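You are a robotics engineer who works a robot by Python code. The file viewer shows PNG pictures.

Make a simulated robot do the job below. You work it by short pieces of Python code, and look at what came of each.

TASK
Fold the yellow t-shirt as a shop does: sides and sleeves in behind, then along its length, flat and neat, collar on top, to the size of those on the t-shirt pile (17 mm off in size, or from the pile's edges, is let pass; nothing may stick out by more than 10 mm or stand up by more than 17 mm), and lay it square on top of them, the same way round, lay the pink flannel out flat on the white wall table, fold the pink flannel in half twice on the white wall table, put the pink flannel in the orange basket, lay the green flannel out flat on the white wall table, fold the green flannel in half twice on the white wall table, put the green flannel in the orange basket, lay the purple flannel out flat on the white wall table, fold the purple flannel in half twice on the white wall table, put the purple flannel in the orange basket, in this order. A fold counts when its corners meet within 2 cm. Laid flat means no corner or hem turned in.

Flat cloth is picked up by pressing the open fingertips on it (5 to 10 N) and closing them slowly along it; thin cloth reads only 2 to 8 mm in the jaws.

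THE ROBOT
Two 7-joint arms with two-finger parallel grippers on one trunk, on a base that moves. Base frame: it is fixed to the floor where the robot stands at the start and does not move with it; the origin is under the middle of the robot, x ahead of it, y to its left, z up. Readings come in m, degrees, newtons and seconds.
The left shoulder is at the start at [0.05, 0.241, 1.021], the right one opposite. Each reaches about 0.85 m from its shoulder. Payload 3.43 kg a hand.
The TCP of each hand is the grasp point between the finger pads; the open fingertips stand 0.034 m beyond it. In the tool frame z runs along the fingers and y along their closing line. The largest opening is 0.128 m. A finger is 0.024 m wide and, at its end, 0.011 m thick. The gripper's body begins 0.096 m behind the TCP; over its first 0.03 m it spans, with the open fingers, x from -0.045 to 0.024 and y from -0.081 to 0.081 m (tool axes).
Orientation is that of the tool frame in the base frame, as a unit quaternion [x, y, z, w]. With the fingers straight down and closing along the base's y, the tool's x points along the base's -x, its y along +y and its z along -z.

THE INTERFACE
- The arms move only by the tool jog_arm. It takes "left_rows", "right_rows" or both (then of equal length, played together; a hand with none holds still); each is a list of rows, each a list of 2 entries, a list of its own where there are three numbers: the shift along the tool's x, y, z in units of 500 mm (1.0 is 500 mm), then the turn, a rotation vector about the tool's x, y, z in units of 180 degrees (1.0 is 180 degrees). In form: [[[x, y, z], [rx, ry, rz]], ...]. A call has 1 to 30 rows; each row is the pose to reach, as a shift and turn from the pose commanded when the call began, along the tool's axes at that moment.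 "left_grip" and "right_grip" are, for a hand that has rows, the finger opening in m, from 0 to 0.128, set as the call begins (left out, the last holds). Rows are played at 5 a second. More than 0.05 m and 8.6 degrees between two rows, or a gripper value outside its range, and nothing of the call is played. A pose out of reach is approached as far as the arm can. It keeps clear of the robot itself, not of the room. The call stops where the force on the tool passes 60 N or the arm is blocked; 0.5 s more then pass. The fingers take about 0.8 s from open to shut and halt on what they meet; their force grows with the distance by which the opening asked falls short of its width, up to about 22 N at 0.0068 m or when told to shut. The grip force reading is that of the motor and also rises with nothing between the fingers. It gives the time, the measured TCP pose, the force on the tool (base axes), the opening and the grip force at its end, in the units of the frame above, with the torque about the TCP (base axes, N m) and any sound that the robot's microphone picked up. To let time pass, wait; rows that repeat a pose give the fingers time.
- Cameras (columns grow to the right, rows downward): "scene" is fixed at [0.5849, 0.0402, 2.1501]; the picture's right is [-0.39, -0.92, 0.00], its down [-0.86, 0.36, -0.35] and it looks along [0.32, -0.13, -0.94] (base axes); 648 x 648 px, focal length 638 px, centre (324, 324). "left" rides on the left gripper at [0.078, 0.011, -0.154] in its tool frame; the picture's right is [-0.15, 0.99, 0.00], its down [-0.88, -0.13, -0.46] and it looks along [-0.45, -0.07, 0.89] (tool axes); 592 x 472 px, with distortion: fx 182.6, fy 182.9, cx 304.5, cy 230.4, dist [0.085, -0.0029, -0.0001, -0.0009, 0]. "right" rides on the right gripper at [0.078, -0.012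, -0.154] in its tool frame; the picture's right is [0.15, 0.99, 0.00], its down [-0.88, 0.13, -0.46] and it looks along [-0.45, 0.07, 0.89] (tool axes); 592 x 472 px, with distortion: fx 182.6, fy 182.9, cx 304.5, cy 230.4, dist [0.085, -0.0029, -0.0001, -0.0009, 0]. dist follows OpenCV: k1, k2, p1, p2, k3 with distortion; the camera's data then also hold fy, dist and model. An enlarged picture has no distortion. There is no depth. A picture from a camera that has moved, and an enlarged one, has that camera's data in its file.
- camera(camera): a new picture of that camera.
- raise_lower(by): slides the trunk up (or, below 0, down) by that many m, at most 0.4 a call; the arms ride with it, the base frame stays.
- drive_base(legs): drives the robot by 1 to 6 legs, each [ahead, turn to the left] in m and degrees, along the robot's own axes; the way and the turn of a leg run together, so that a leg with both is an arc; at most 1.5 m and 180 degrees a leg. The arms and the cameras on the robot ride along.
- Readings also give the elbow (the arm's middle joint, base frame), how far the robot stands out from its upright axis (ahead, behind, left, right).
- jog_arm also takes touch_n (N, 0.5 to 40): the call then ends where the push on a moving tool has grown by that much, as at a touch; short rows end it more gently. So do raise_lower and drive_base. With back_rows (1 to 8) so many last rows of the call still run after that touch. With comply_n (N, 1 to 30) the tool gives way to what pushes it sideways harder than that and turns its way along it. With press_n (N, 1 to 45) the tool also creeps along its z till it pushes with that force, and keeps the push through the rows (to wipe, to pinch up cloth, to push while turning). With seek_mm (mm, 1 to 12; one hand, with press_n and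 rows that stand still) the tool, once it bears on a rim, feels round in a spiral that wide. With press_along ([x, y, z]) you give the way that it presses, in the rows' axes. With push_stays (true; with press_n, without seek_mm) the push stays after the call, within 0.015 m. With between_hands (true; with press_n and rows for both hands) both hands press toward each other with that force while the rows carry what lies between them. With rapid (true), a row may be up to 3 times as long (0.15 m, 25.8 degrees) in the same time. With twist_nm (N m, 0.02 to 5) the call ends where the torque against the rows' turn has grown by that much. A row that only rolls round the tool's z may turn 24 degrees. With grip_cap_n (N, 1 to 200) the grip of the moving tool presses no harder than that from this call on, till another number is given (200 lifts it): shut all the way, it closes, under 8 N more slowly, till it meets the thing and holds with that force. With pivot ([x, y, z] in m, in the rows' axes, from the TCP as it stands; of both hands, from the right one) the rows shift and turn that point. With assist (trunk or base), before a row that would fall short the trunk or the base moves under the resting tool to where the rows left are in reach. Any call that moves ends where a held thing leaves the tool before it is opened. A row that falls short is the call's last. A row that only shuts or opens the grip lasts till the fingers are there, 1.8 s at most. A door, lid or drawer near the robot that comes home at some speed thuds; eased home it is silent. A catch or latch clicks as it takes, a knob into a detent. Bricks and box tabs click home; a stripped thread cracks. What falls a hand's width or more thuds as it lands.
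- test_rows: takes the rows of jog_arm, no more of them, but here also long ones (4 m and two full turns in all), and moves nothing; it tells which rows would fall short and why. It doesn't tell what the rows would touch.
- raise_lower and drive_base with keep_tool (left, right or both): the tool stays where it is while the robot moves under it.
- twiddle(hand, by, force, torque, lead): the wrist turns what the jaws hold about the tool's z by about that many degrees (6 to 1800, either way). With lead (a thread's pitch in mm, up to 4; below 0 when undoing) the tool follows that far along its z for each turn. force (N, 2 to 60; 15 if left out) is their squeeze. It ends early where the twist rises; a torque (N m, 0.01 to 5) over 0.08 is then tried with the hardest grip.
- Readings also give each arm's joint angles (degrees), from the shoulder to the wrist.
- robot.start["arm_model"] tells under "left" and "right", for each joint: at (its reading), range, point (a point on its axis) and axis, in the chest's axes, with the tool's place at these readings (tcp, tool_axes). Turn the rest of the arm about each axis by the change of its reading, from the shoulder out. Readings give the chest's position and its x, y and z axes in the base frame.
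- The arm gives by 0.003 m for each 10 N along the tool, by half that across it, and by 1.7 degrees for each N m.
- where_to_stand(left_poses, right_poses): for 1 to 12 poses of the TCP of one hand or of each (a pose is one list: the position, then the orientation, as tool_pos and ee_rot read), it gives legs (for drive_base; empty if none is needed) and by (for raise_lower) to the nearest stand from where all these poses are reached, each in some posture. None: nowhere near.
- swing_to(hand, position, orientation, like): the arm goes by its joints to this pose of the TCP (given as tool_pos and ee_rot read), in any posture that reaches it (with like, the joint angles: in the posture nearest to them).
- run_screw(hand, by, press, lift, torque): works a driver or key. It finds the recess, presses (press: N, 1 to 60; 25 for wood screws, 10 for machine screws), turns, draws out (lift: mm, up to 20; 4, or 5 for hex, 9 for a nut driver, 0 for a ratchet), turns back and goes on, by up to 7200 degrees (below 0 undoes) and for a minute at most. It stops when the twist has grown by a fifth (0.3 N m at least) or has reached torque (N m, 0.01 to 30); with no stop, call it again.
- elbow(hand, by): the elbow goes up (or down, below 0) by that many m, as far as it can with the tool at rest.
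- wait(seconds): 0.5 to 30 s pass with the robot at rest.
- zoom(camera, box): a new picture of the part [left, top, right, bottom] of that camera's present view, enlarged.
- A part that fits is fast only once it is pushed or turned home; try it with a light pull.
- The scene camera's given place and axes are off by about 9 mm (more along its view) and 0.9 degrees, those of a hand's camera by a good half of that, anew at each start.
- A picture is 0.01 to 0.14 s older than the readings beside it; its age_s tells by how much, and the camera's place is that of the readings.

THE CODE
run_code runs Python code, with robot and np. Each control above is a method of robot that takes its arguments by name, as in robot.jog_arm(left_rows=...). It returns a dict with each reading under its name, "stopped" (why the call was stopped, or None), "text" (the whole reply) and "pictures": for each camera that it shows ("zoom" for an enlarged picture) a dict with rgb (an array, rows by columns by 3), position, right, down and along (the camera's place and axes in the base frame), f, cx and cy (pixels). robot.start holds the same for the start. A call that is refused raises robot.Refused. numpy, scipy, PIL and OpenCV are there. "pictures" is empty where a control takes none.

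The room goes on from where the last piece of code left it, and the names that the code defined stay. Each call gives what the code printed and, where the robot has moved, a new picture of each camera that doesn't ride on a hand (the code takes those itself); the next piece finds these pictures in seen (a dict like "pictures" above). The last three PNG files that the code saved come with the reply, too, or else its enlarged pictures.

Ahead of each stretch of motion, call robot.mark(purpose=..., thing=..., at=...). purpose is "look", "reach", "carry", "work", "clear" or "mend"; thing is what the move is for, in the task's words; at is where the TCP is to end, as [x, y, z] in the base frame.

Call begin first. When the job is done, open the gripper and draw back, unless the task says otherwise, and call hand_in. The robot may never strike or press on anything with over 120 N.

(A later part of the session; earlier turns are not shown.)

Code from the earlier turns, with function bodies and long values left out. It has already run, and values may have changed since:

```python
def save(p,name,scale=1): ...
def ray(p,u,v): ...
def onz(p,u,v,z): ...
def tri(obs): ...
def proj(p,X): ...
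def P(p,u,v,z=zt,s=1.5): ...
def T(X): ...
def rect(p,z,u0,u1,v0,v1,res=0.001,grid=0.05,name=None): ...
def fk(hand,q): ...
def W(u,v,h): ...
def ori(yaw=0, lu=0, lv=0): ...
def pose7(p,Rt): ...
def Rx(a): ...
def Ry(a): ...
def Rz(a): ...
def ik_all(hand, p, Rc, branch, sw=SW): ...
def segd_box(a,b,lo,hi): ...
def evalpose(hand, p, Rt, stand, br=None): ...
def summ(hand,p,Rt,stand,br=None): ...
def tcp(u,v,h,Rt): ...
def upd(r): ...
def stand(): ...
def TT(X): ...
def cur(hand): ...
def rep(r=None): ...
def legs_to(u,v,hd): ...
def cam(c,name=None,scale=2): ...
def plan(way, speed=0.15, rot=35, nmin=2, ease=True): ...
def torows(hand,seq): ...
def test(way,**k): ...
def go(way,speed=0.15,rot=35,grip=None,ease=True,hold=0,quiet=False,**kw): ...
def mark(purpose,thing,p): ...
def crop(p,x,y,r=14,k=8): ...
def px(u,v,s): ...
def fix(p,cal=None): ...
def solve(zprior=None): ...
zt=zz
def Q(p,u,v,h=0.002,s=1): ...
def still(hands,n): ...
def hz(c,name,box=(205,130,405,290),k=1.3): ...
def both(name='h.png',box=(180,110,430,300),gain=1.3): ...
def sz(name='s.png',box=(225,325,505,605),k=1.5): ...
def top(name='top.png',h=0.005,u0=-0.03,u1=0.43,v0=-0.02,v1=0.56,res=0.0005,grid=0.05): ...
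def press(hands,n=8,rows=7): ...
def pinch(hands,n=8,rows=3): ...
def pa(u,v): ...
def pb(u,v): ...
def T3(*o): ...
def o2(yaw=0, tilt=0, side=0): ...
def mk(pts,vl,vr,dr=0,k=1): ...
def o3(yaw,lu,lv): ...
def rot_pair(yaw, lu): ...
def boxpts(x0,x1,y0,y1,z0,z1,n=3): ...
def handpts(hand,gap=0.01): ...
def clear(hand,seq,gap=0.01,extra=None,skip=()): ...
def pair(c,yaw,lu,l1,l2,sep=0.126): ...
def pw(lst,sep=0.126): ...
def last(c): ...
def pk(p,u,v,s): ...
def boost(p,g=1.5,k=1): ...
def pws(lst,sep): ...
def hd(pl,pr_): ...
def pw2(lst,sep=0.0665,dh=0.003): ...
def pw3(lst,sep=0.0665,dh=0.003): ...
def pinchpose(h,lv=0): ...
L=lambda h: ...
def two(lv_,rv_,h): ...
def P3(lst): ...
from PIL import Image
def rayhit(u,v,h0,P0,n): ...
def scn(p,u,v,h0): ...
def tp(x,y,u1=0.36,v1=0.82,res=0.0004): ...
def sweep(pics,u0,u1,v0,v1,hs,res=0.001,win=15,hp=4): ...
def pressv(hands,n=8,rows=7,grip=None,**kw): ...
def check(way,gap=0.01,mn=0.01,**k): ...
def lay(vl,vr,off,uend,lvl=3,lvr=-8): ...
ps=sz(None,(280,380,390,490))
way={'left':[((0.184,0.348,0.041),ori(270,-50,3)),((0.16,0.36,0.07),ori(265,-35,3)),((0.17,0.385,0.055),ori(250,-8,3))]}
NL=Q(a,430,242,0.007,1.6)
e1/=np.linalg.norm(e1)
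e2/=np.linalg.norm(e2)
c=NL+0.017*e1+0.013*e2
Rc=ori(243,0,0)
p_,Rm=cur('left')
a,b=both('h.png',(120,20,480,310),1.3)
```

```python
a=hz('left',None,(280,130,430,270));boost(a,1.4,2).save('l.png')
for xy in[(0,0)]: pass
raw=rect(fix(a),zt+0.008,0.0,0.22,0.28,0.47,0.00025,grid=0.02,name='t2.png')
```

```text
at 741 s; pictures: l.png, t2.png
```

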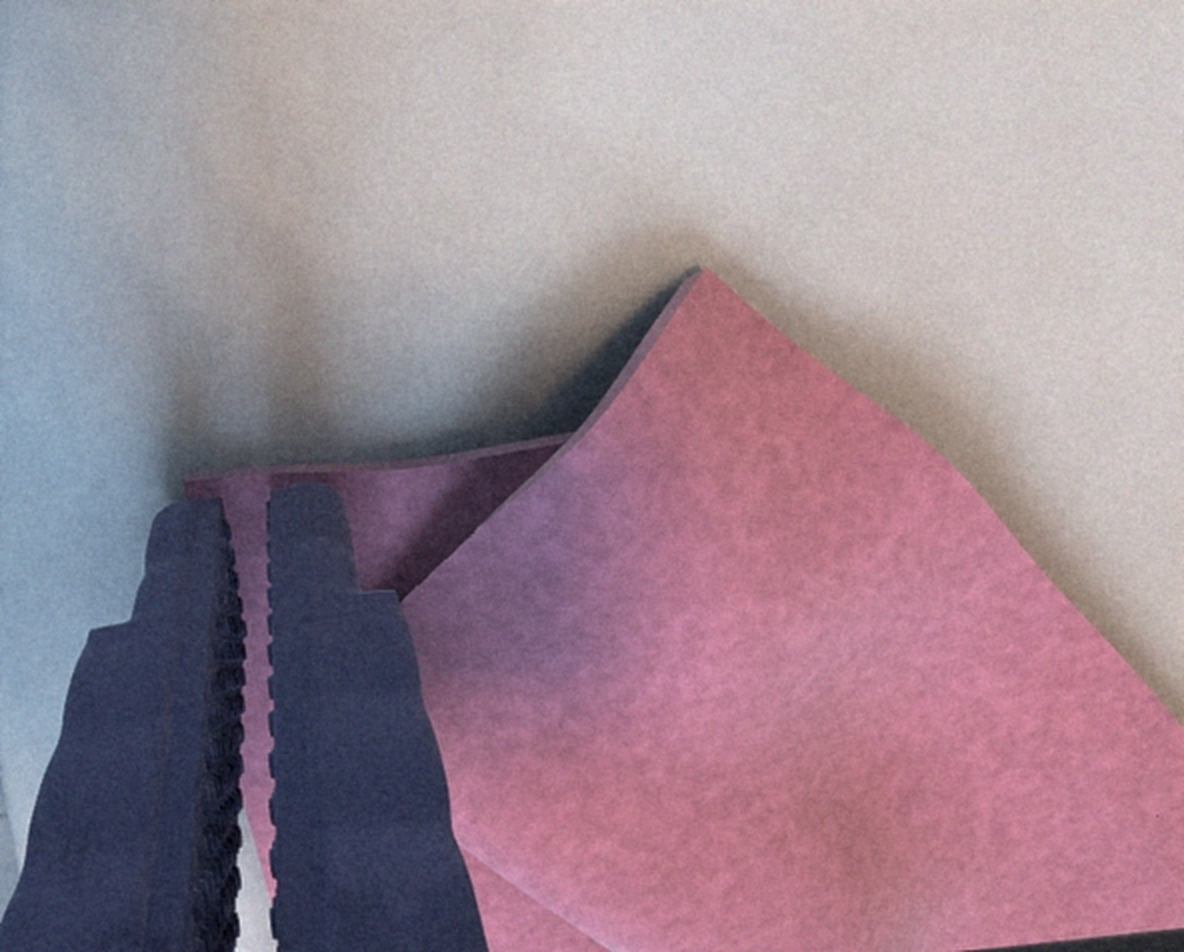

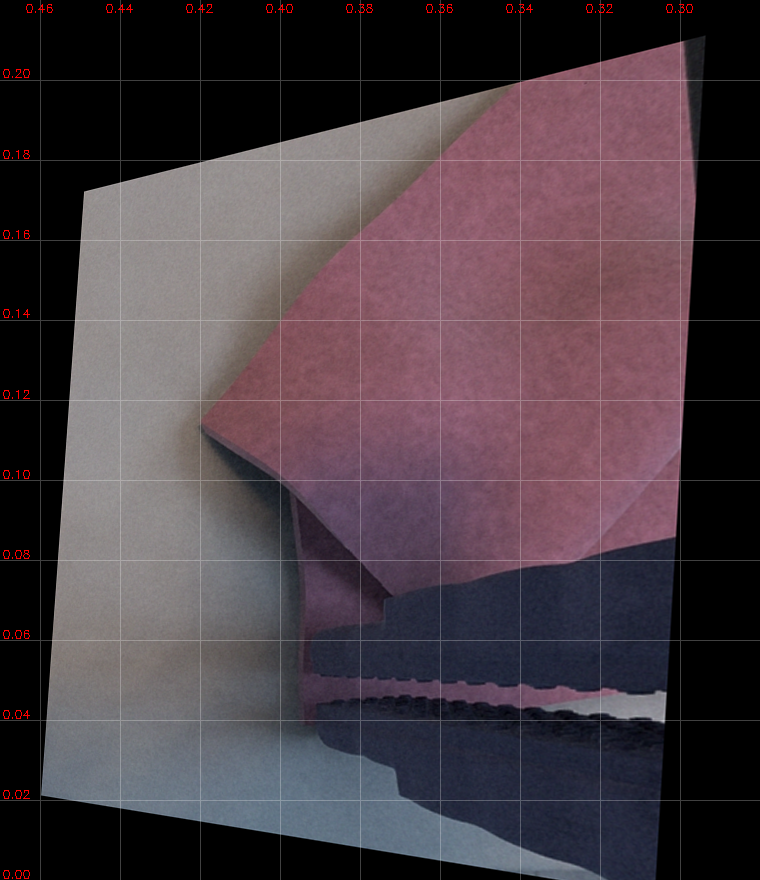

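```python
Rl=ori(300,-4,0);Rr=ori(-90,0,-18)
way={'left':[((0.052,0.378,0.04),ori(278,0,0)),((0.115,0.378,0.055),ori(292,-3,0)),((0.148,0.376,0.035),Rl),((0.149,0.375,0.010),Rl)],
     'right':[((0.16,0.13,0.075),ori(-90,-2,-9)),((0.09,0.21,0.055),ori(-90,0,-15)),((0.072,0.245,0.035),Rr),((0.072,0.245,0.012),Rr)]}
if check(way,0.006):
    mark('mend','pink flannel',(0.149,0.375,0.007))
    r=go(way,speed=[0.1,0.15,0.1,0.05],grip={'right':0.006},quiet=True)
    r=press(['left','right'],7,4)
    pl_,_=cur('left');pr_,Rr_=cur('right')
    w2={'left':[((0.215,0.38,pl_[2]),ori(282,-6,0)),((0.273,0.372,pl_[2]),ori(266,-8,0))],'right':[(pr_,Rr_)]*2}
    print(clear('left',plan(w2)['left']))
    mark('mend','pink flannel',(0.273,0.372,0.007))
    r=go(w2,speed=0.07,press_n=6)
    a,b=both('h.png',(120,20,480,310),1.3)
    p,raw=top()
```

```text
left {}
right {}
hands 0.024 7 of 10
10 rows; every row is in reach
stopped: None t 745.4 {'left_mean force': [1.55, 0.91, 4.75], 'right_mean force': [0.08, 0.35, 4.17], "left joints allow a turn about the tool's z of": [160.0, -180.0], "right joints allow a turn about the tool's z of": [160.0, -160.0], 'stops so far': 1}
stand [-0.341  0.129  0.4    1.144] out [0.55, 0.28, 0.52, 0.3]
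left tip [0.149  0.3753 0.0072] z [ 0.07 -0.   -1.  ] x [-0.5   0.87 -0.04] gap 0.0059 gf 0.0 F [0.9 1.7 6.4] el [-0.07  0.58  0.37] q [  86   46 -105   95   83  -70   -9]
right tip [0.072  0.2469 0.0091] z [-0.    0.31 -0.95] x [0.   0.95 0.31] gap 0.0052 gf 0.1 F [-0.1 -0.8  6.6] el [ 0.02 -0.08  0.43] q [ 100   -2 -125   86  -71   38  -12]
{'shelf': (0.049, 'wrist', 6)}
stopped: None t 748.1 {"left joints allow a turn about the tool's z of": [110.0, -230.0], "right joints allow a turn about the tool's z of": [160.0, -160.0], 'stops so far': 1}
stand [-0.341  0.129  0.4    1.144] out [0.67, 0.28, 0.45, 0.3]
left tip [0.2728 0.3713 0.0087] z [ 0.14 -0.   -0.99] x [0.07 1.   0.01] gap 0.0061 gf 0.1 F [0.2 3.1 3.9] el [-0.02  0.51  0.35] q [  83   30 -100   63   87  -68  -60]
right tip [0.0721 0.2474 0.009 ] z [-0.    0.31 -0.95] x [0.   0.95 0.31] gap 0.0052 gf 0.0 F [-1.2 -0.8  6.3] el [ 0.02 -0.08  0.43] q [ 100   -2 -125   86  -71   38  -12]
at 748 s; pictures: scene, h.png, top.png
```

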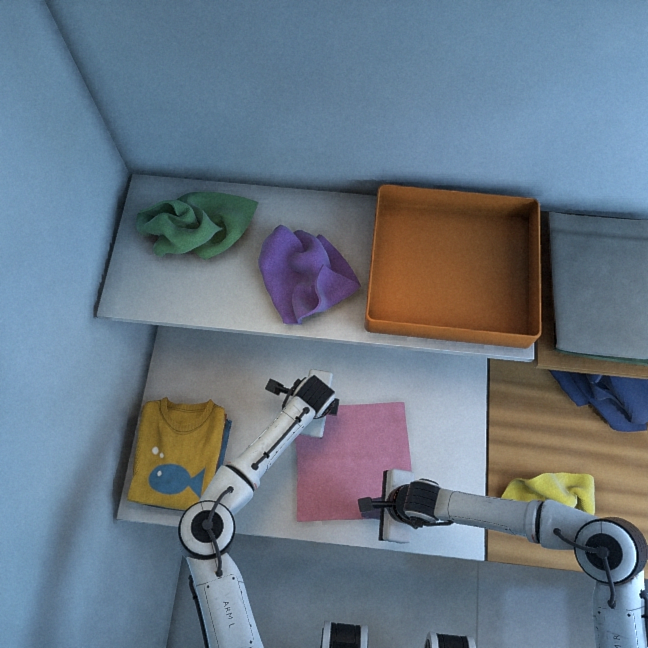

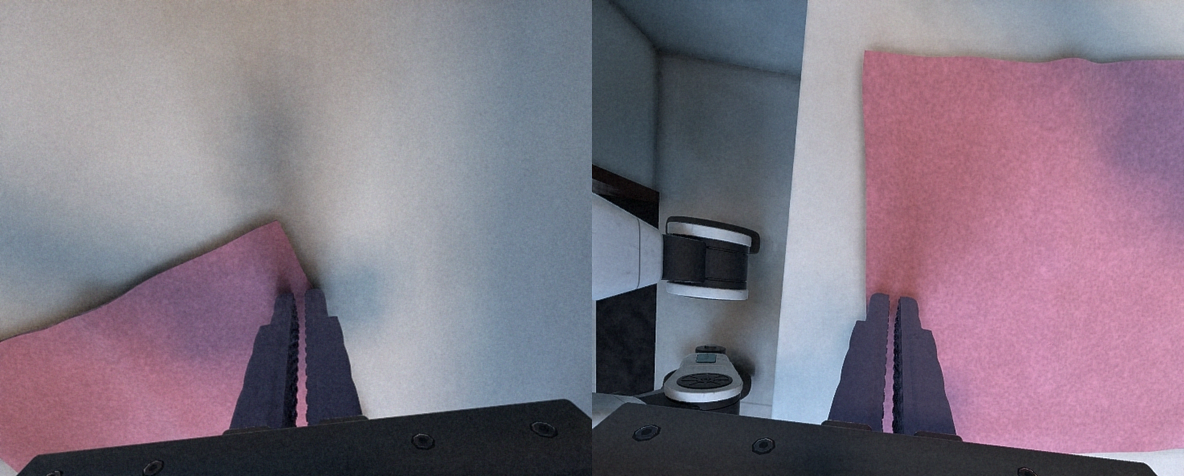

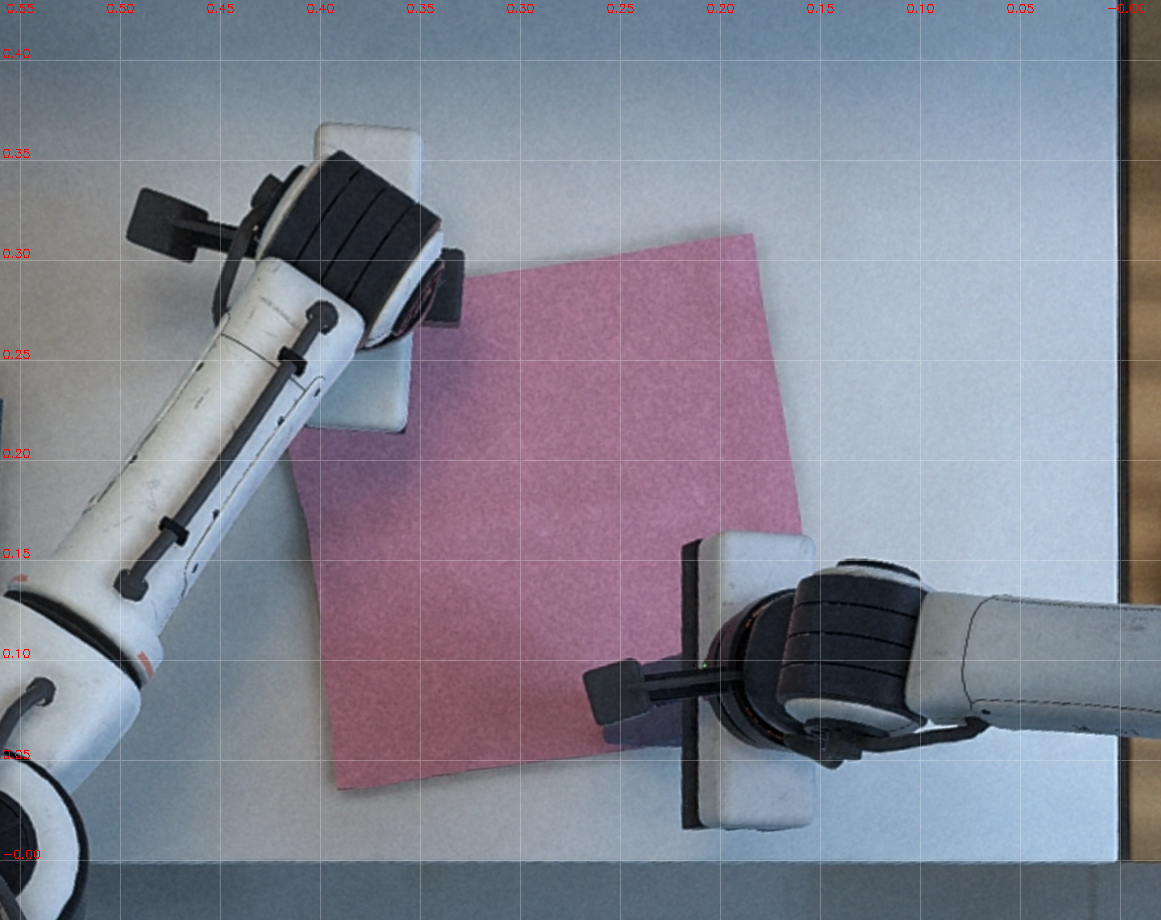

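```python
mark('clear','pink flannel',(0.16,0.39,0.07))
way={'left':[((0.272,0.372,0.035),ori(266,-10,0)),((0.215,0.39,0.07),ori(273,-5,2)),((0.16,0.392,0.07),ori(279,0,3))],
     'right':[((0.072,0.245,0.035),ori(-90,0,-17)),((0.13,0.20,0.07),ori(-85,0,-11)),((0.185,0.18,0.07),ori(-81,0,-6))]}
if check(way,0.006):
    r=go({h:way[h][:1] for h in way},speed=0.08,quiet=True,ease=False)
    r=go({h:way[h][1:] for h in way},speed=0.13,grip={'left':0.044,'right':0.044})
    a=hz('left',None,(150,130,430,300));b=hz('right',None,(150,60,470,290))
    Image.fromarray(np.hstack([np.array(boost(a,1.3,1.5)),np.array(boost(b,1.3,1.5))])).save('h.png')
    p,raw=top()
```

```text
left {'shelf': (0.045, 'wrist', 2)}
right {}
hands 0.077 3 of 8
8 rows; every row is in reach
stopped: None t 751.0 {"left joints allow a turn about the tool's z of": [130.0, -210.0], "right joints allow a turn about the tool's z of": [230.0, -130.0], 'stops so far': 1}
stand [-0.341  0.129  0.4    1.143] out [0.6, 0.28, 0.52, 0.3]
left tip [0.1596 0.3922 0.0708] z [ 0.   -0.05 -1.  ] x [-0.16  0.99 -0.05] gap 0.0439 gf 0.0 F [3.  1.  3.6] el [-0.07  0.59  0.38] q [ 91  48 -99  90  92 -80 -39]
right tip [0.1845 0.1804 0.0709] z [ 0.    0.1  -0.99] x [-0.16  0.98  0.1 ] gap 0.0443 gf 0.0 F [0.4 1.4 0.3] el [ 0.01 -0.08  0.43] q [ 100   -3 -118   61  -63   66  -43]
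at 751 s; pictures: scene, h.png, top.png
```

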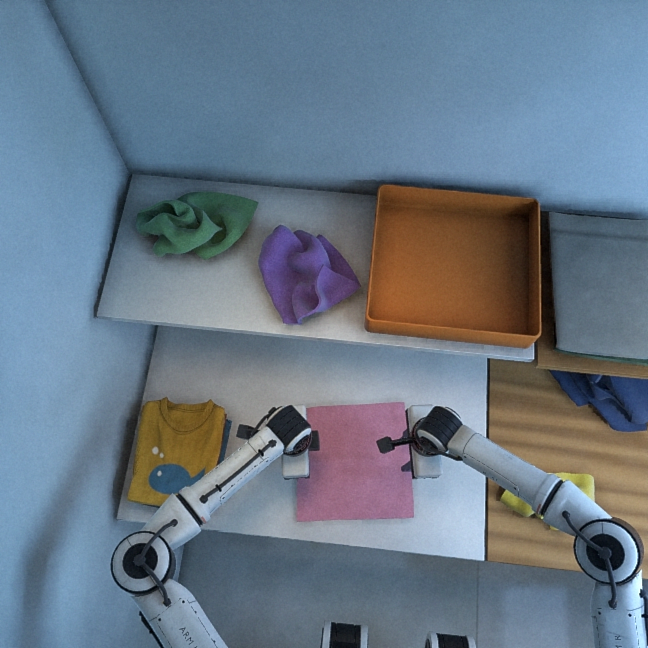

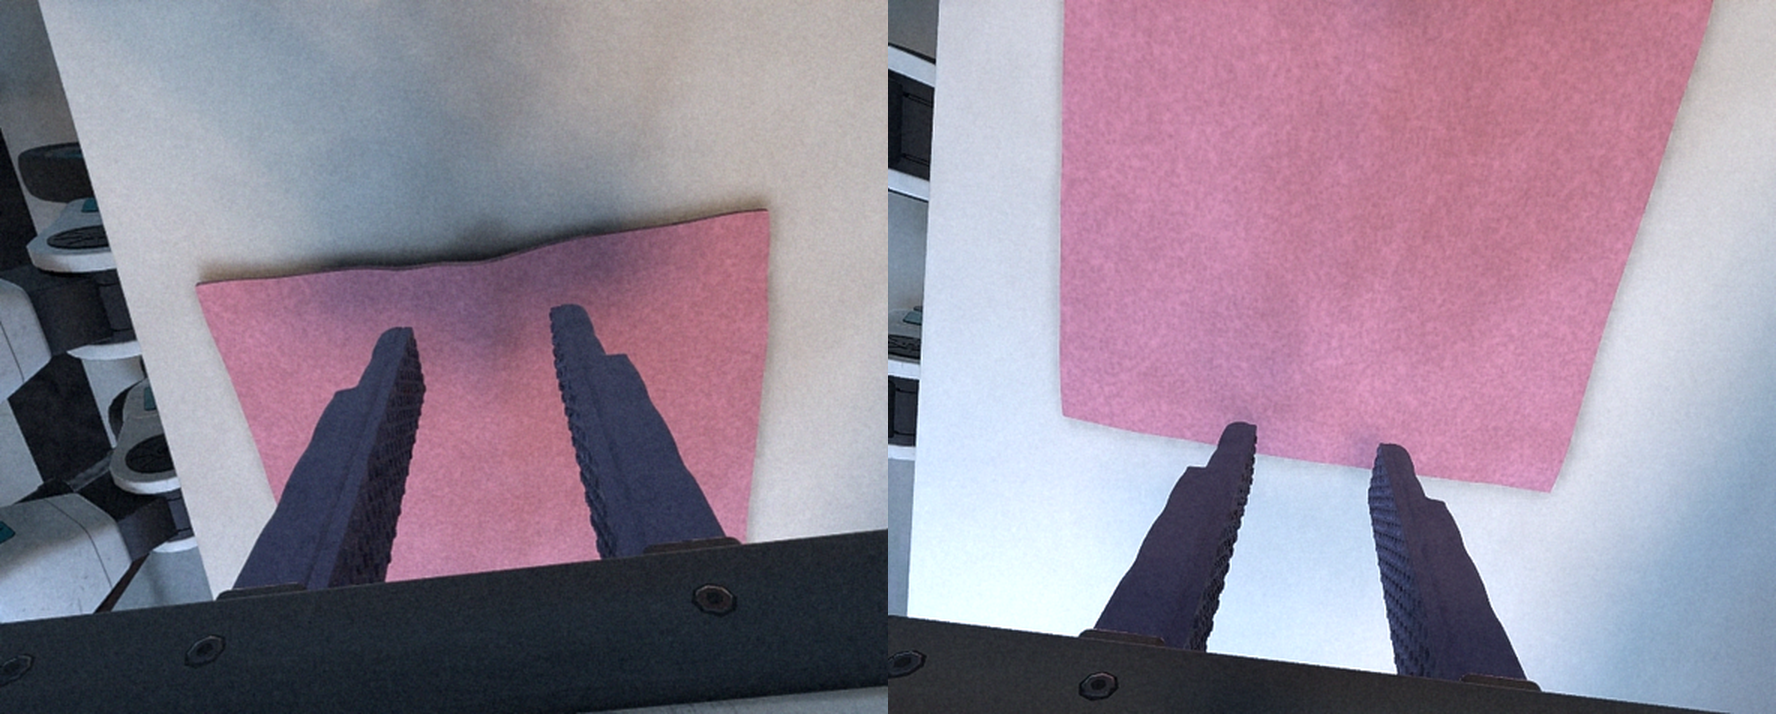

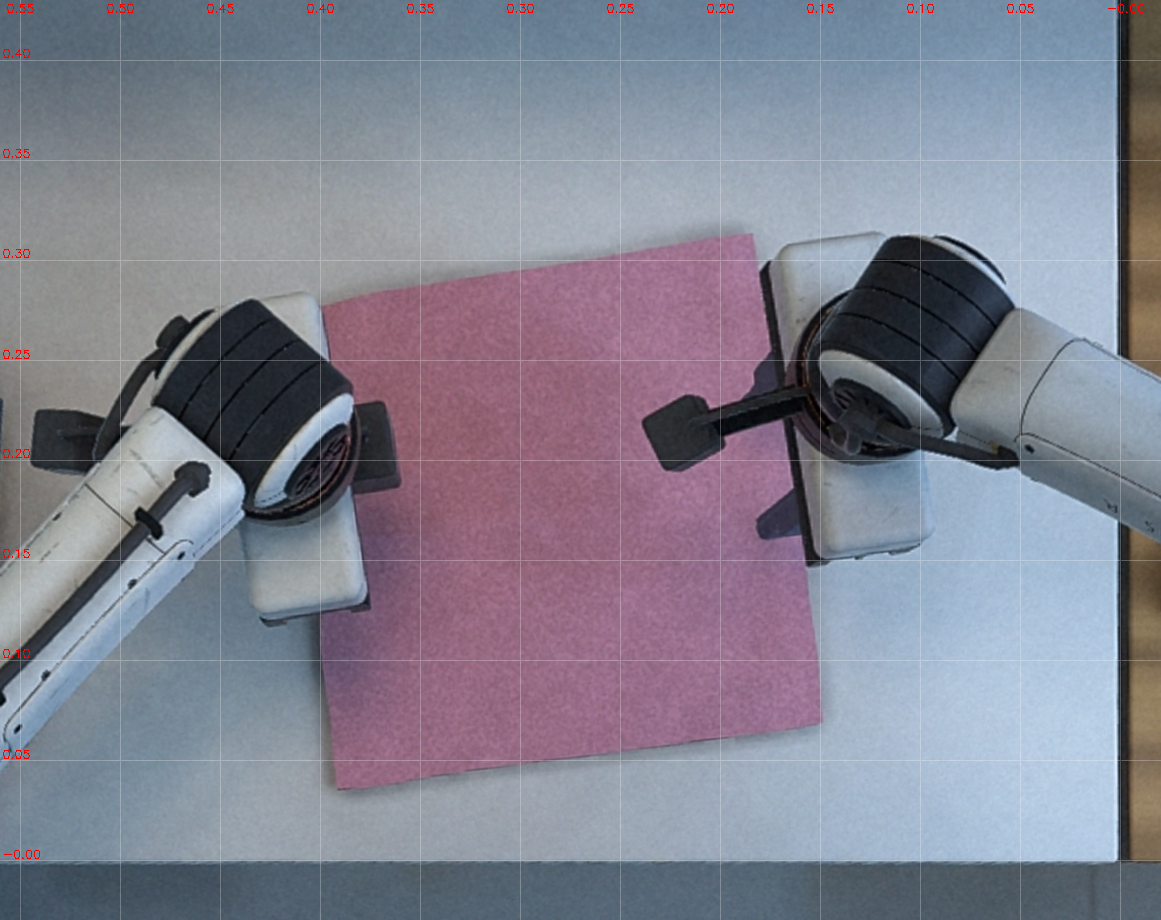

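```python
NL=Q(a,197,286,0.007,1.5);FL=Q(a,769,211,0.007,1.5);NR=Q(b,1063-888,415,0.007,1.5);FR=Q(b,1551-888,491,0.007,1.5)
print(NL,FL,NR,FR)
print([round(float(np.linalg.norm(x-y)),4) for x,y in[(NL,FL),(NR,FR),(NL,NR),(FL,FR),(NL,FR),(NR,FL)]])
ML=(NL+FL)/2;MR=(NR+FR)/2;print(ML,MR)
boost(hz('left',None,(240,160,360,240)),1.4,1.6).save('l.png')
```

```text
[0.0364 0.3908 0.007 ] [0.2694 0.4264 0.007 ] [0.0692 0.1501 0.007 ] [0.313  0.1851 0.007 ]
[0.2358, 0.2462, 0.243, 0.2452, 0.3447, 0.3413]
[0.1529 0.4086 0.007 ] [0.1911 0.1676 0.007 ]
at 751 s; pictures: l.png
```

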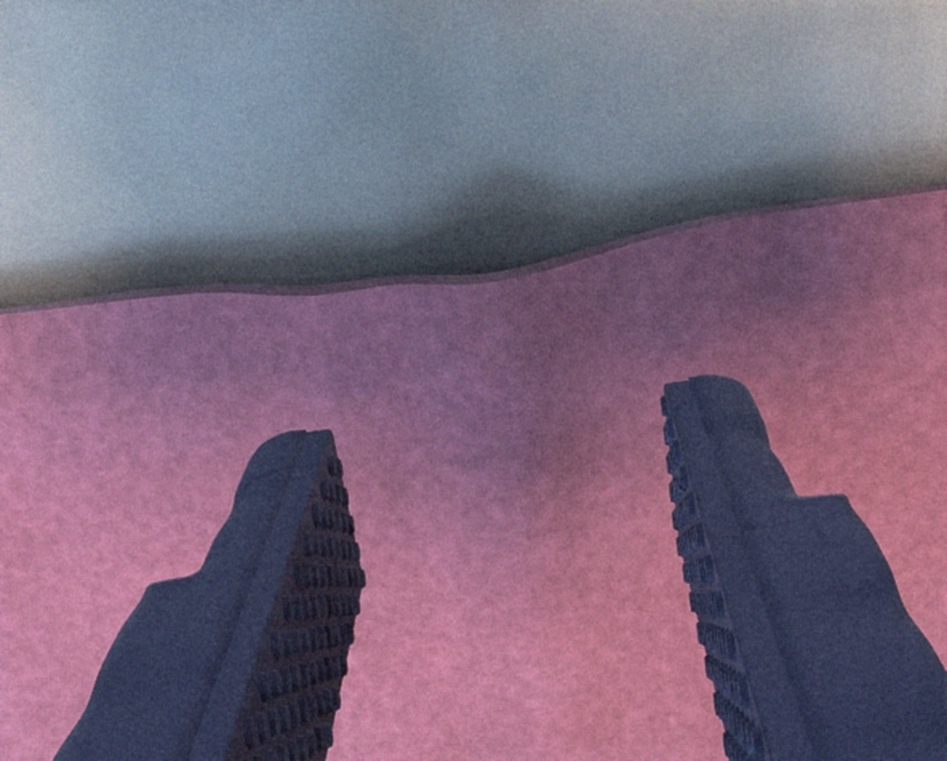

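```python
a2=hz('left',None,(240,160,360,240));Ar=Q(a2,490,282,0.018,1.6);print(Ar)
dv=(ML-MR);dv/=np.linalg.norm(dv);yaw=270+np.degrees(np.arctan2(-dv[0],dv[1]));print(yaw)
c=Ar-0.016*dv;Rc=ori(yaw,0,2)
mark('work','pink flannel',(c[0],c[1],0.007))
r=go({'left':[((c[0],c[1],0.03),Rc),((c[0],c[1],0.009),Rc)]},speed=[0.1,0.05],grip={'left':0.05},quiet=True)
r=pressv(['left'],7,3)
r=pressv(['left'],7,2,grip=0.062)
r=go({'left':[((c[0],c[1],0.028),Rc),((0.158,0.39,0.06),Rc)]},speed=[0.08,0.1],quiet=True)
a=hz('left',None,(150,130,430,300));boost(a,1.3,2).save('l.png')
```

```text
[0.1552 0.4059 0.018 ]
279.00222254038374
stopped: None t 753.5 {'left_mean force': [1.45, 0.81, 4.39], 'right_mean force': [0.67, 1.66, 0.53], "left joints allow a turn about the tool's z of": [130.0, -210.0], 'stops so far': 1}
stand [-0.341  0.129  0.4    1.141] out [0.6, 0.28, 0.52, 0.3]
left tip [0.1579 0.3895 0.0071] z [-0.   -0.03 -1.  ] x [-0.15  0.99 -0.03] gap 0.05 gf 0.1 F [0.8 1.2 7.4] el [-0.07  0.58  0.36] q [  85   46 -103   88   89  -73  -39]
right tip [0.1846 0.1803 0.0712] z [ 0.    0.1  -0.99] x [-0.16  0.98  0.1 ] gap 0.0443 gf 0.1 F [-0.4  1.9  0.1] el [ 0.01 -0.08  0.43] q [ 100   -2 -118   61  -63   66  -43]
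stopped: None t 754.2 {'left_mean force': [1.93, 1.06, 6.61], 'right_mean force': [0.21, 1.82, 0.11], "left joints allow a turn about the tool's z of": [130.0, -210.0], 'stops so far': 1}
stand [-0.341  0.129  0.4    1.141] out [0.6, 0.28, 0.52, 0.3]
left tip [0.1578 0.3894 0.0072] z [-0.   -0.03 -1.  ] x [-0.15  0.99 -0.03] gap 0.0614 gf 0.2 F [1.3 1.8 6.5] el [-0.07  0.58  0.36] q [  85   46 -103   88   89  -73  -39]
right tip [0.1845 0.1804 0.0712] z [ 0.    0.1  -0.99] x [-0.16  0.98  0.1 ] gap 0.0443 gf 0.0 F [-0.7  1.6  0.2] el [ 0.01 -0.08  0.43] q [ 100   -2 -118   61  -63   66  -43]
at 756 s; pictures: scene, l.png
```

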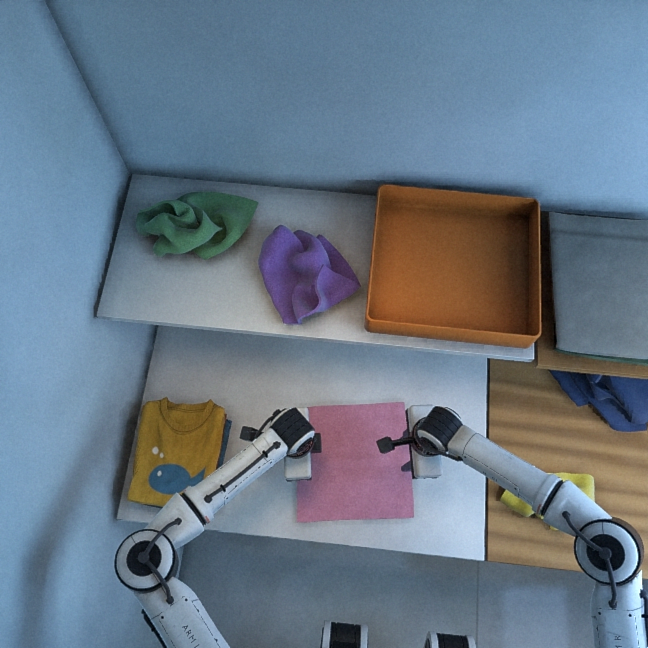

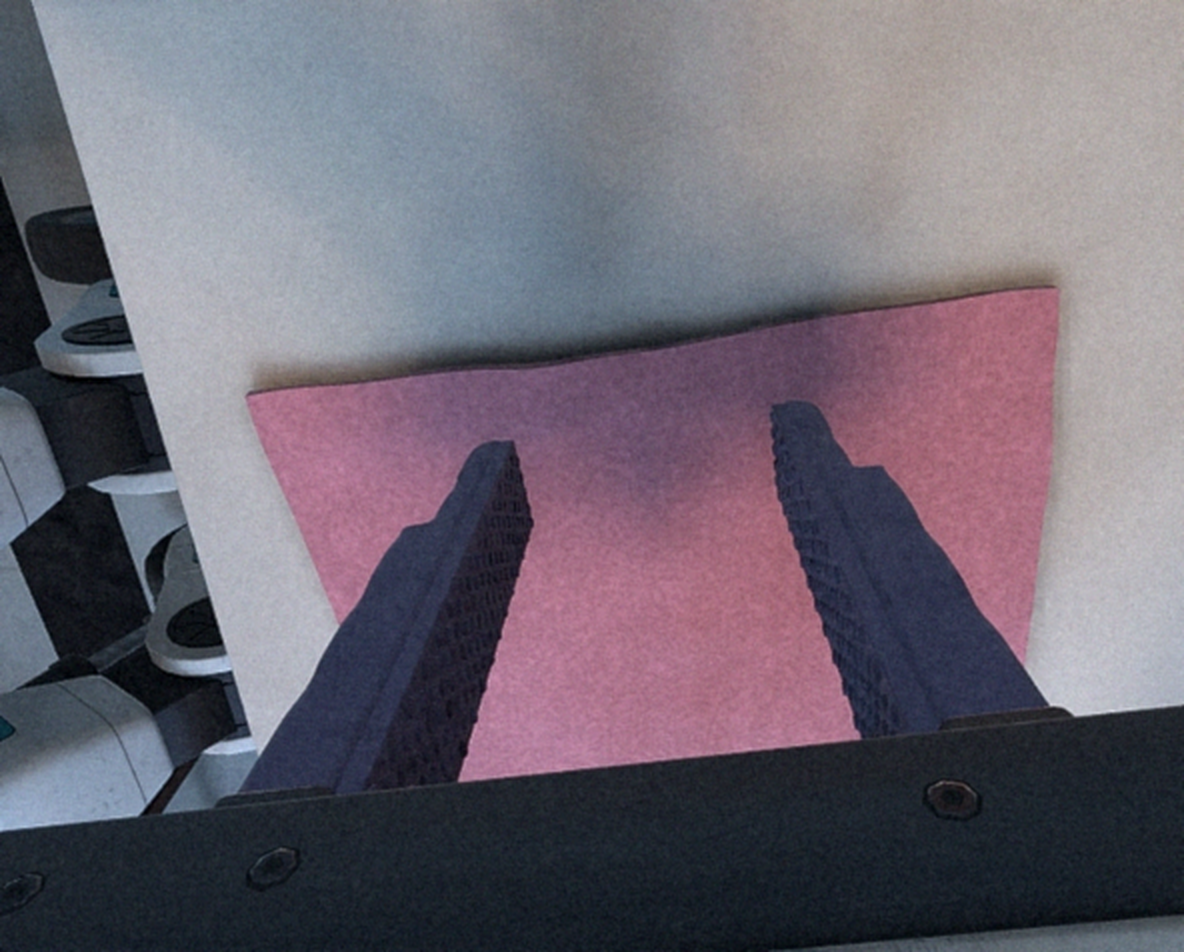

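```python
NL=Q(a,247,394,0.007,2);FL=Q(a,1058,289,0.007,2);print(NL,FL,np.linalg.norm(NL-FL))
ML=(NL+FL)/2
def midpinch(ML,MR,inset=0.022,op=0.044,lvl=2,lvr=-6):
    dv=(ML-MR);dv[2]=0;dv/=np.linalg.norm(dv);dy=np.degrees(np.arctan2(-dv[0],dv[1]))
    cl=ML-inset*dv;cr=MR+inset*dv;Rl=Rz(np.radians(dy))@ori(270,0,lvl);Rr=Rz(np.radians(dy))@ori(-90,0,lvr)
    return cl,cr,Rl,Rr,dy
cl,cr,Rl,Rr,dy=midpinch(ML,MR);print(cl,cr,dy,np.linalg.norm(cl-cr))
r=upd(robot.wait(seconds=1.5))
way={'left':[((cl[0],cl[1],0.03),Rl),((cl[0],cl[1],0.009),Rl)],'right':[((cr[0],cr[1],0.03),Rr),((cr[0],cr[1],0.0095),Rr)]}
if check(way,0.044):
    mark('reach','pink flannel',(cl[0],cl[1],0.007))
    r=go(way,speed=[0.08,0.05],grip={'left':0.044,'right':0.044},quiet=True)
    r=press(['left','right'],8,4)
    r=pinch(['left','right'],8,3)
    a,b=both('h.png',(150,100,450,310),1.3)
```

```text
[0.0346 0.3909 0.007 ] [0.2719 0.4257 0.007 ] 0.23985094222283315
[0.1567 0.3866 0.007 ] [0.1877 0.1893 0.007 ] 8.927546438233255 0.19966386002488984
left {}
right {}
hands 0.079 3 of 5
5 rows; every row is in reach
stopped: None t 759.9 {'left_mean force': [2.79, 1.19, 5.07], 'right_mean force': [-0.04, 1.51, 4.19], "left joints allow a turn about the tool's z of": [130.0, -210.0], "right joints allow a turn about the tool's z of": [230.0, -120.0], 'stops so far': 1}
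stand [-0.341  0.129  0.4    1.144] out [0.6, 0.28, 0.52, 0.3]
left tip [0.157  0.3867 0.0069] z [ 0.01 -0.03 -1.  ] x [-0.15  0.99 -0.04] gap 0.0439 gf 0.0 F [2.4 2.3 7.6] el [-0.07  0.58  0.36] q [  85   46 -102   89   88  -72  -38]
right tip [0.188  0.1889 0.0072] z [-0.01  0.1  -1.  ] x [-0.15  0.98  0.1 ] gap 0.0443 gf 0.0 F [-0.9  0.4  5. ] el [ 0.01 -0.05  0.38] q [  91   -7 -120   52  -64   64  -46]
stopped: None t 765.4 {'left_mean force': [2.29, 1.58, 7.66], 'right_mean force': [1.68, 1.65, 8.32], "left joints allow a turn about the tool's z of": [130.0, -210.0], "right joints allow a turn about the tool's z of": [230.0, -120.0], 'stops so far': 1}
stand [-0.341  0.129  0.4    1.143] out [0.6, 0.28, 0.52, 0.3]
left tip [0.1569 0.3858 0.0067] z [ 0.01 -0.03 -1.  ] x [-0.15  0.99 -0.03] gap 0.0065 gf 4.1 F [1.3 2.6 7.6] el [-0.07  0.58  0.36] q [  84   45 -102   89   87  -72  -38]
right tip [0.1887 0.1895 0.007 ] z [-0.02  0.1  -0.99] x [-0.15  0.98  0.1 ] gap 0.0047 gf 22.2 F [0.7 2.2 8.3] el [ 0.01 -0.05  0.38] q [  91   -7 -120   51  -64   64  -46]
at 765 s; pictures: scene, h.png
```

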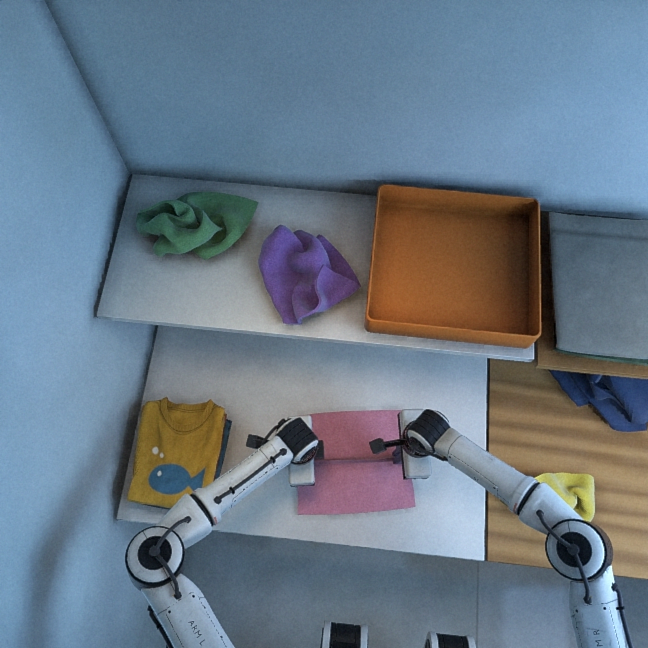

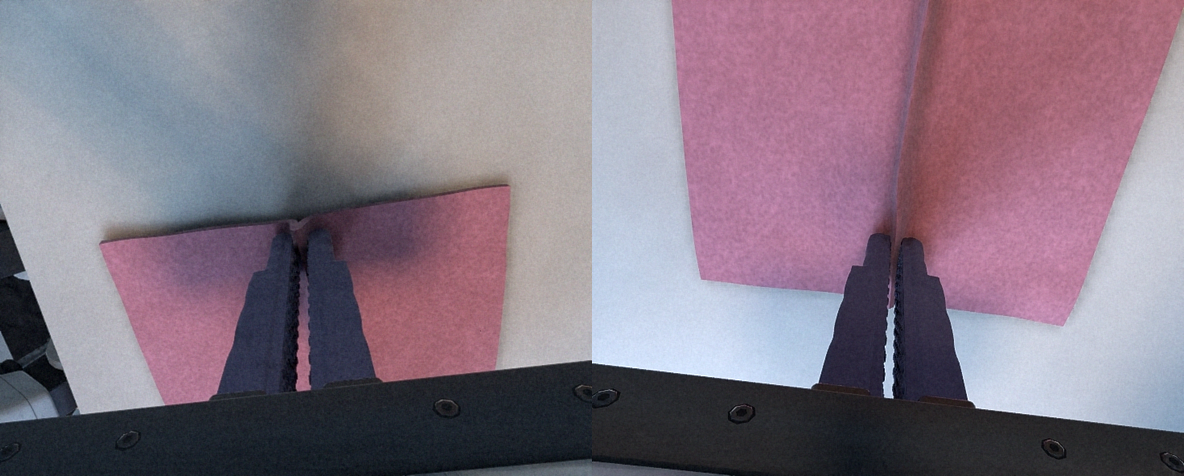

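```python
for h,q,pts in(('left',a,[(100,242),(510,186)]),('right',b,[(701-592,279),(1063-592,325)])):
    p_,Rm=cur(h);print(h,[np.round(Rm.T@(Q(q,x,y,0.007,1)-p_),4) for x,y in pts])
def pair(lst,sep,lvl=2,lvr=-6,dh=0.0):
    L=[];R_=[]
    for (u,v,h),dy,lu in lst:
        M=Rz(np.radians(dy));d=M@np.array([0,sep/2,0])
        L.append((np.array([u,v,h])+d,M@ori(270,lu,lvl)));R_.append((np.array([u,v,h+dh])-d,M@ori(-90,lu,lvr)))
    return {'left':L,'right':R_}
sep=0.199
w1=pair([((0.165,0.284,0.06),8,0),((0.12,0.27,0.122),6,-1),((0.02,0.245,0.125),2,-3),((-0.036,0.235,0.10),0,-4),((-0.034,0.235,0.066),0,-3)],sep)
if check(w1,0.006):
    mark('work','pink flannel',(-0.034,0.335,0.066))
    r=go(w1,speed=[0.1,0.13,0.15,0.12,0.1])
    a,b=both('h.png',(150,60,450,310),1.5)
```

```text
left [array([ 0.0218, -0.1043, -0.0017]), array([ 0.0219,  0.103 , -0.0004])]
right [array([-0.0267, -0.1023, -0.0027]), array([-0.025 ,  0.1028, -0.0025])]
left {}
right {}
hands 0.077 0 of 14
14 rows; every row is in reach
stopped: None t 769.2 {"left joints allow a turn about the tool's z of": [160.0, -180.0], "right joints allow a turn about the tool's z of": [170.0, -190.0], 'stops so far': 1}
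stand [-0.341  0.129  0.4    1.144] out [0.39, 0.28, 0.56, 0.32]
left tip [-0.0335  0.3348  0.0638] z [ 0.05 -0.03 -1.  ] x [-0.    1.   -0.03] gap 0.0059 gf 4.0 F [2.  1.9 3.6] el [-0.13  0.63  0.38] q [  89   60 -102  138   78  -79  -11]
right tip [-0.0346  0.135   0.0623] z [ 0.05  0.1  -0.99] x [-0.01  0.99  0.1 ] gap 0.0043 gf 21.7 F [-0.6  2.7  0.9] el [-0.02 -0.11  0.53] q [ 120    4 -127  122  -83   42   17]
at 771 s; pictures: scene, h.png
```

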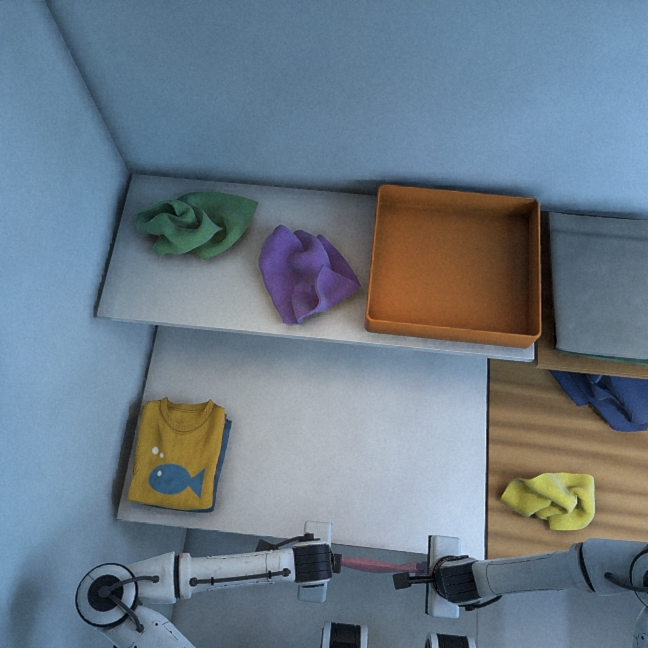

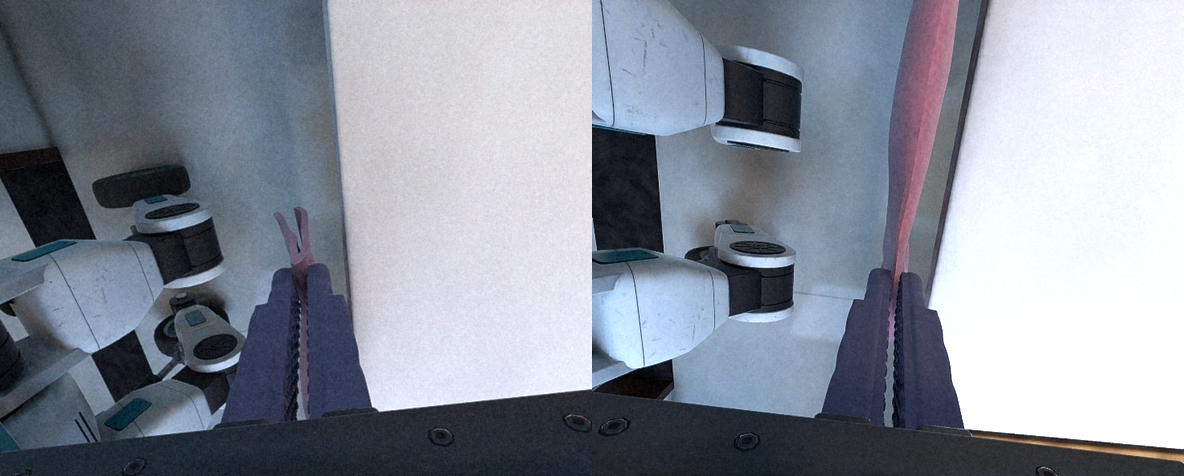

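```python
w2=pair([((0.015,0.235,0.052),0,0),((0.08,0.235,0.034),0,5),((0.15,0.235,0.019),0,12)],sep)
w3=pair([((0.162,0.235,0.024),0,12),((0.178,0.235,0.06),0,6)],sep)
if check(w2,0.006):
    mark('work','pink flannel',(0.15,0.335,0.019))
    r=go(w2,speed=0.1,quiet=True)
    mark('clear','pink flannel',(0.178,0.335,0.06))
    r=go(w3,speed=[0.014,0.07],grip={'left':0.04,'right':0.04})
    a=hz('left',None,(170,130,390,290));b=hz('right',None,(170,110,400,290))
    Image.fromarray(np.hstack([np.array(boost(a,1.3,1.5)),np.array(boost(b,1.3,1.5))])).save('h.png')
    p,raw=top()
```

```text
left {}
right {}
hands 0.078 1 of 9
9 rows; every row is in reach
stopped: None t 776.5 {"left joints allow a turn about the tool's z of": [120.0, -220.0], "right joints allow a turn about the tool's z of": [220.0, -130.0], 'stops so far': 1}
stand [-0.341  0.129  0.4    1.144] out [0.61, 0.28, 0.46, 0.31]
left tip [0.1781 0.3345 0.0594] z [-0.11 -0.04 -0.99] x [-0.    1.   -0.04] gap 0.04 gf 0.1 F [0.7 1.9 2.9] el [-0.03  0.53  0.38] q [ 88  33 -98  75  97 -84 -49]
right tip [0.178  0.1354 0.0603] z [-0.1   0.11 -0.99] x [0.01 0.99 0.1 ] gap 0.0403 gf 0.1 F [0.1 2.  1. ] el [ 0.02 -0.11  0.42] q [  99    3 -120   61  -58   69  -40]
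at 776 s; pictures: scene, h.png, top.png
```

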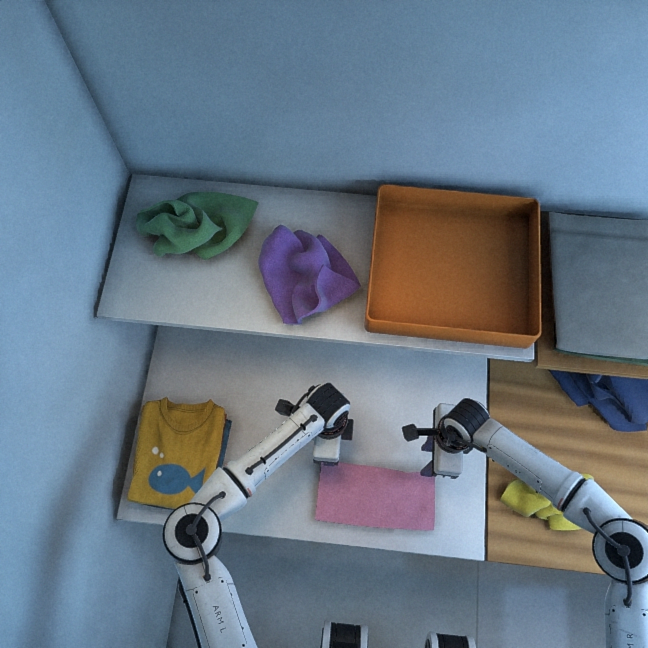

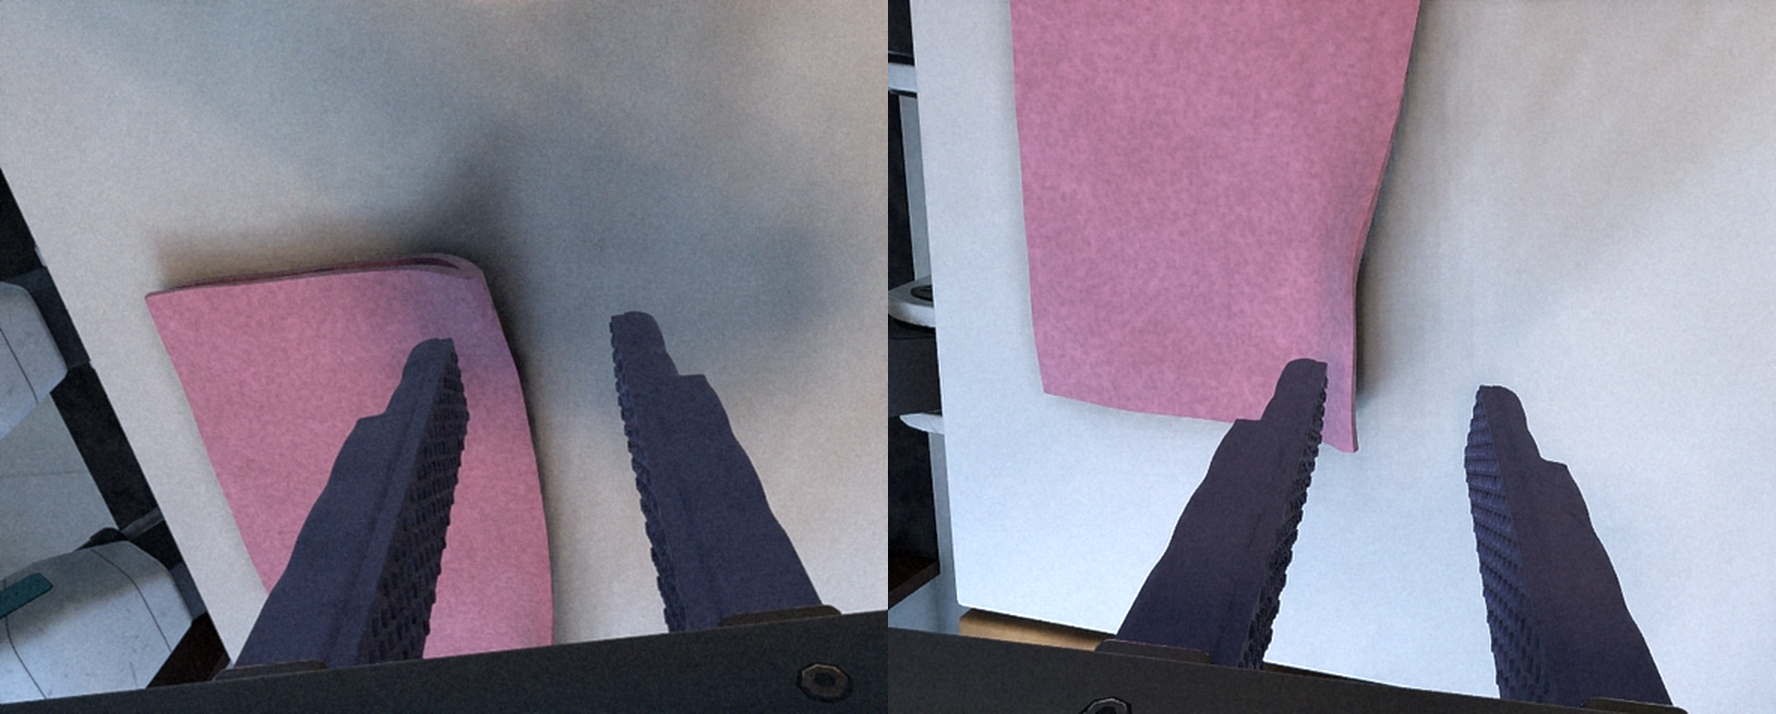

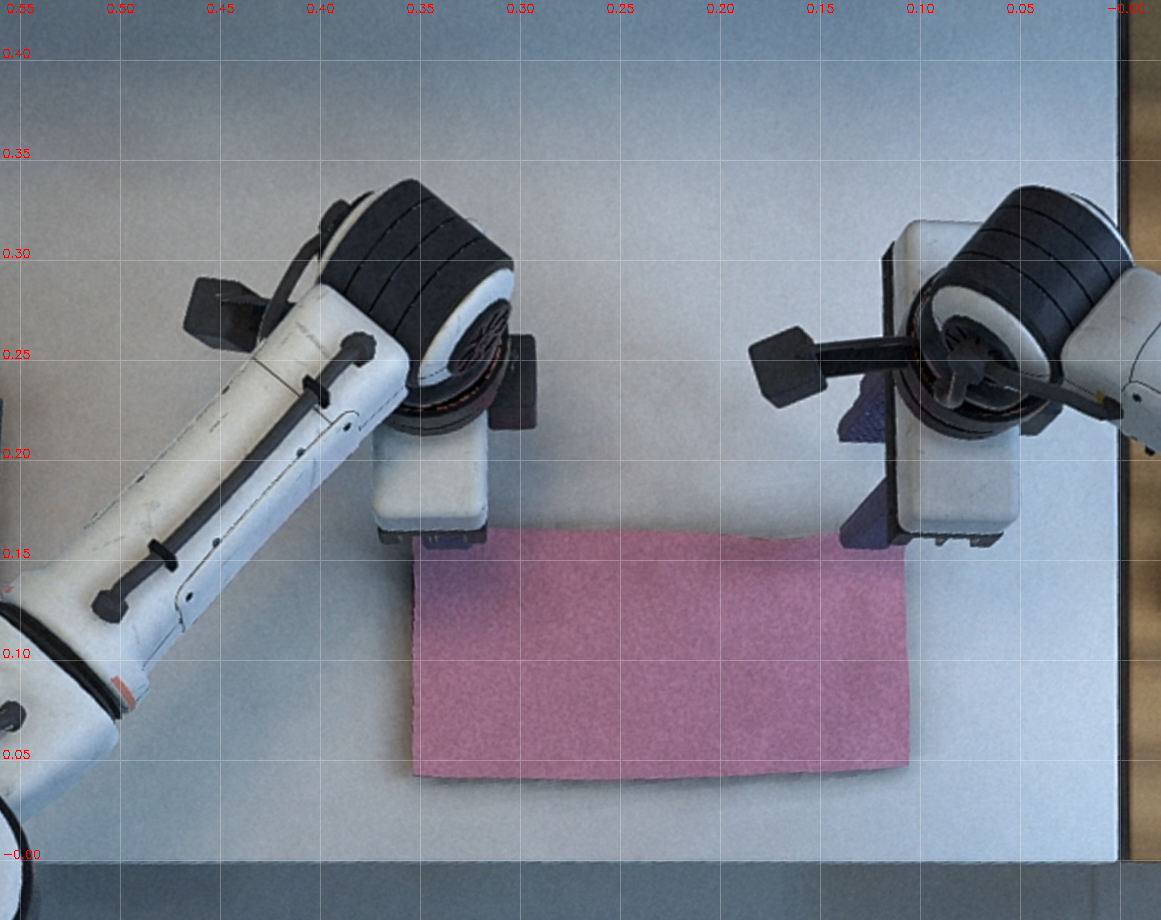

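```python
print(Q(a,480,270,0.022,1.5),Q(b,1355-888,450,0.022,1.5),Q(a,147,295,0.01,1.5),Q(b,1044-888,393,0.01,1.5))
wp=pair([((0.146,0.232,0.04),0,2),((0.150,0.232,0.022),0,0),((0.157,0.232,0.012),0,0)],0.214)
mark('work','pink flannel',(0.157,0.339,0.01))
r=go(wp,speed=[0.05,0.05,0.04],grip={'left':0.004,'right':0.004},quiet=True)
r=press(['left','right'],8,4)
r=go(pair([((0.157,0.232,0.035),0,0),((0.15,0.232,0.06),0,0)],0.214),speed=0.1,quiet=True)
a=hz('left',None,(190,130,390,290));b=hz('right',None,(190,110,400,290))
Image.fromarray(np.hstack([np.array(boost(a,1.3,1.5)),np.array(boost(b,1.3,1.5))])).save('h.png')
p,raw=top()
```

```text
[0.1583 0.3528 0.022 ] [0.163  0.1097 0.022 ] [0.0401 0.353  0.01  ] [0.0462 0.1064 0.01  ]
stopped: None t 780.6 {'left_mean force': [2.81, 2.43, 5.17], 'right_mean force': [2.02, 1.53, 4.83], "left joints allow a turn about the tool's z of": [130.0, -210.0], "right joints allow a turn about the tool's z of": [210.0, -140.0], 'stops so far': 1}
stand [-0.341  0.129  0.4    1.143] out [0.57, 0.28, 0.49, 0.33]
left tip [0.1572 0.3385 0.01  ] z [ 0.01 -0.03 -1.  ] x [ 0.    1.   -0.03] gap 0.004 gf 0.1 F [1.5 3.3 6.1] el [-0.05  0.55  0.36] q [  85   40 -102   89   88  -73  -41]
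right tip [0.1566 0.1258 0.0091] z [-0.    0.11 -0.99] x [0.   0.99 0.11] gap 0.0034 gf 0.0 F [0.6 1.6 8.3] el [ 0.02 -0.13  0.42] q [  98    6 -125   75  -67   55  -30]
at 782 s; pictures: scene, h.png, top.png
```

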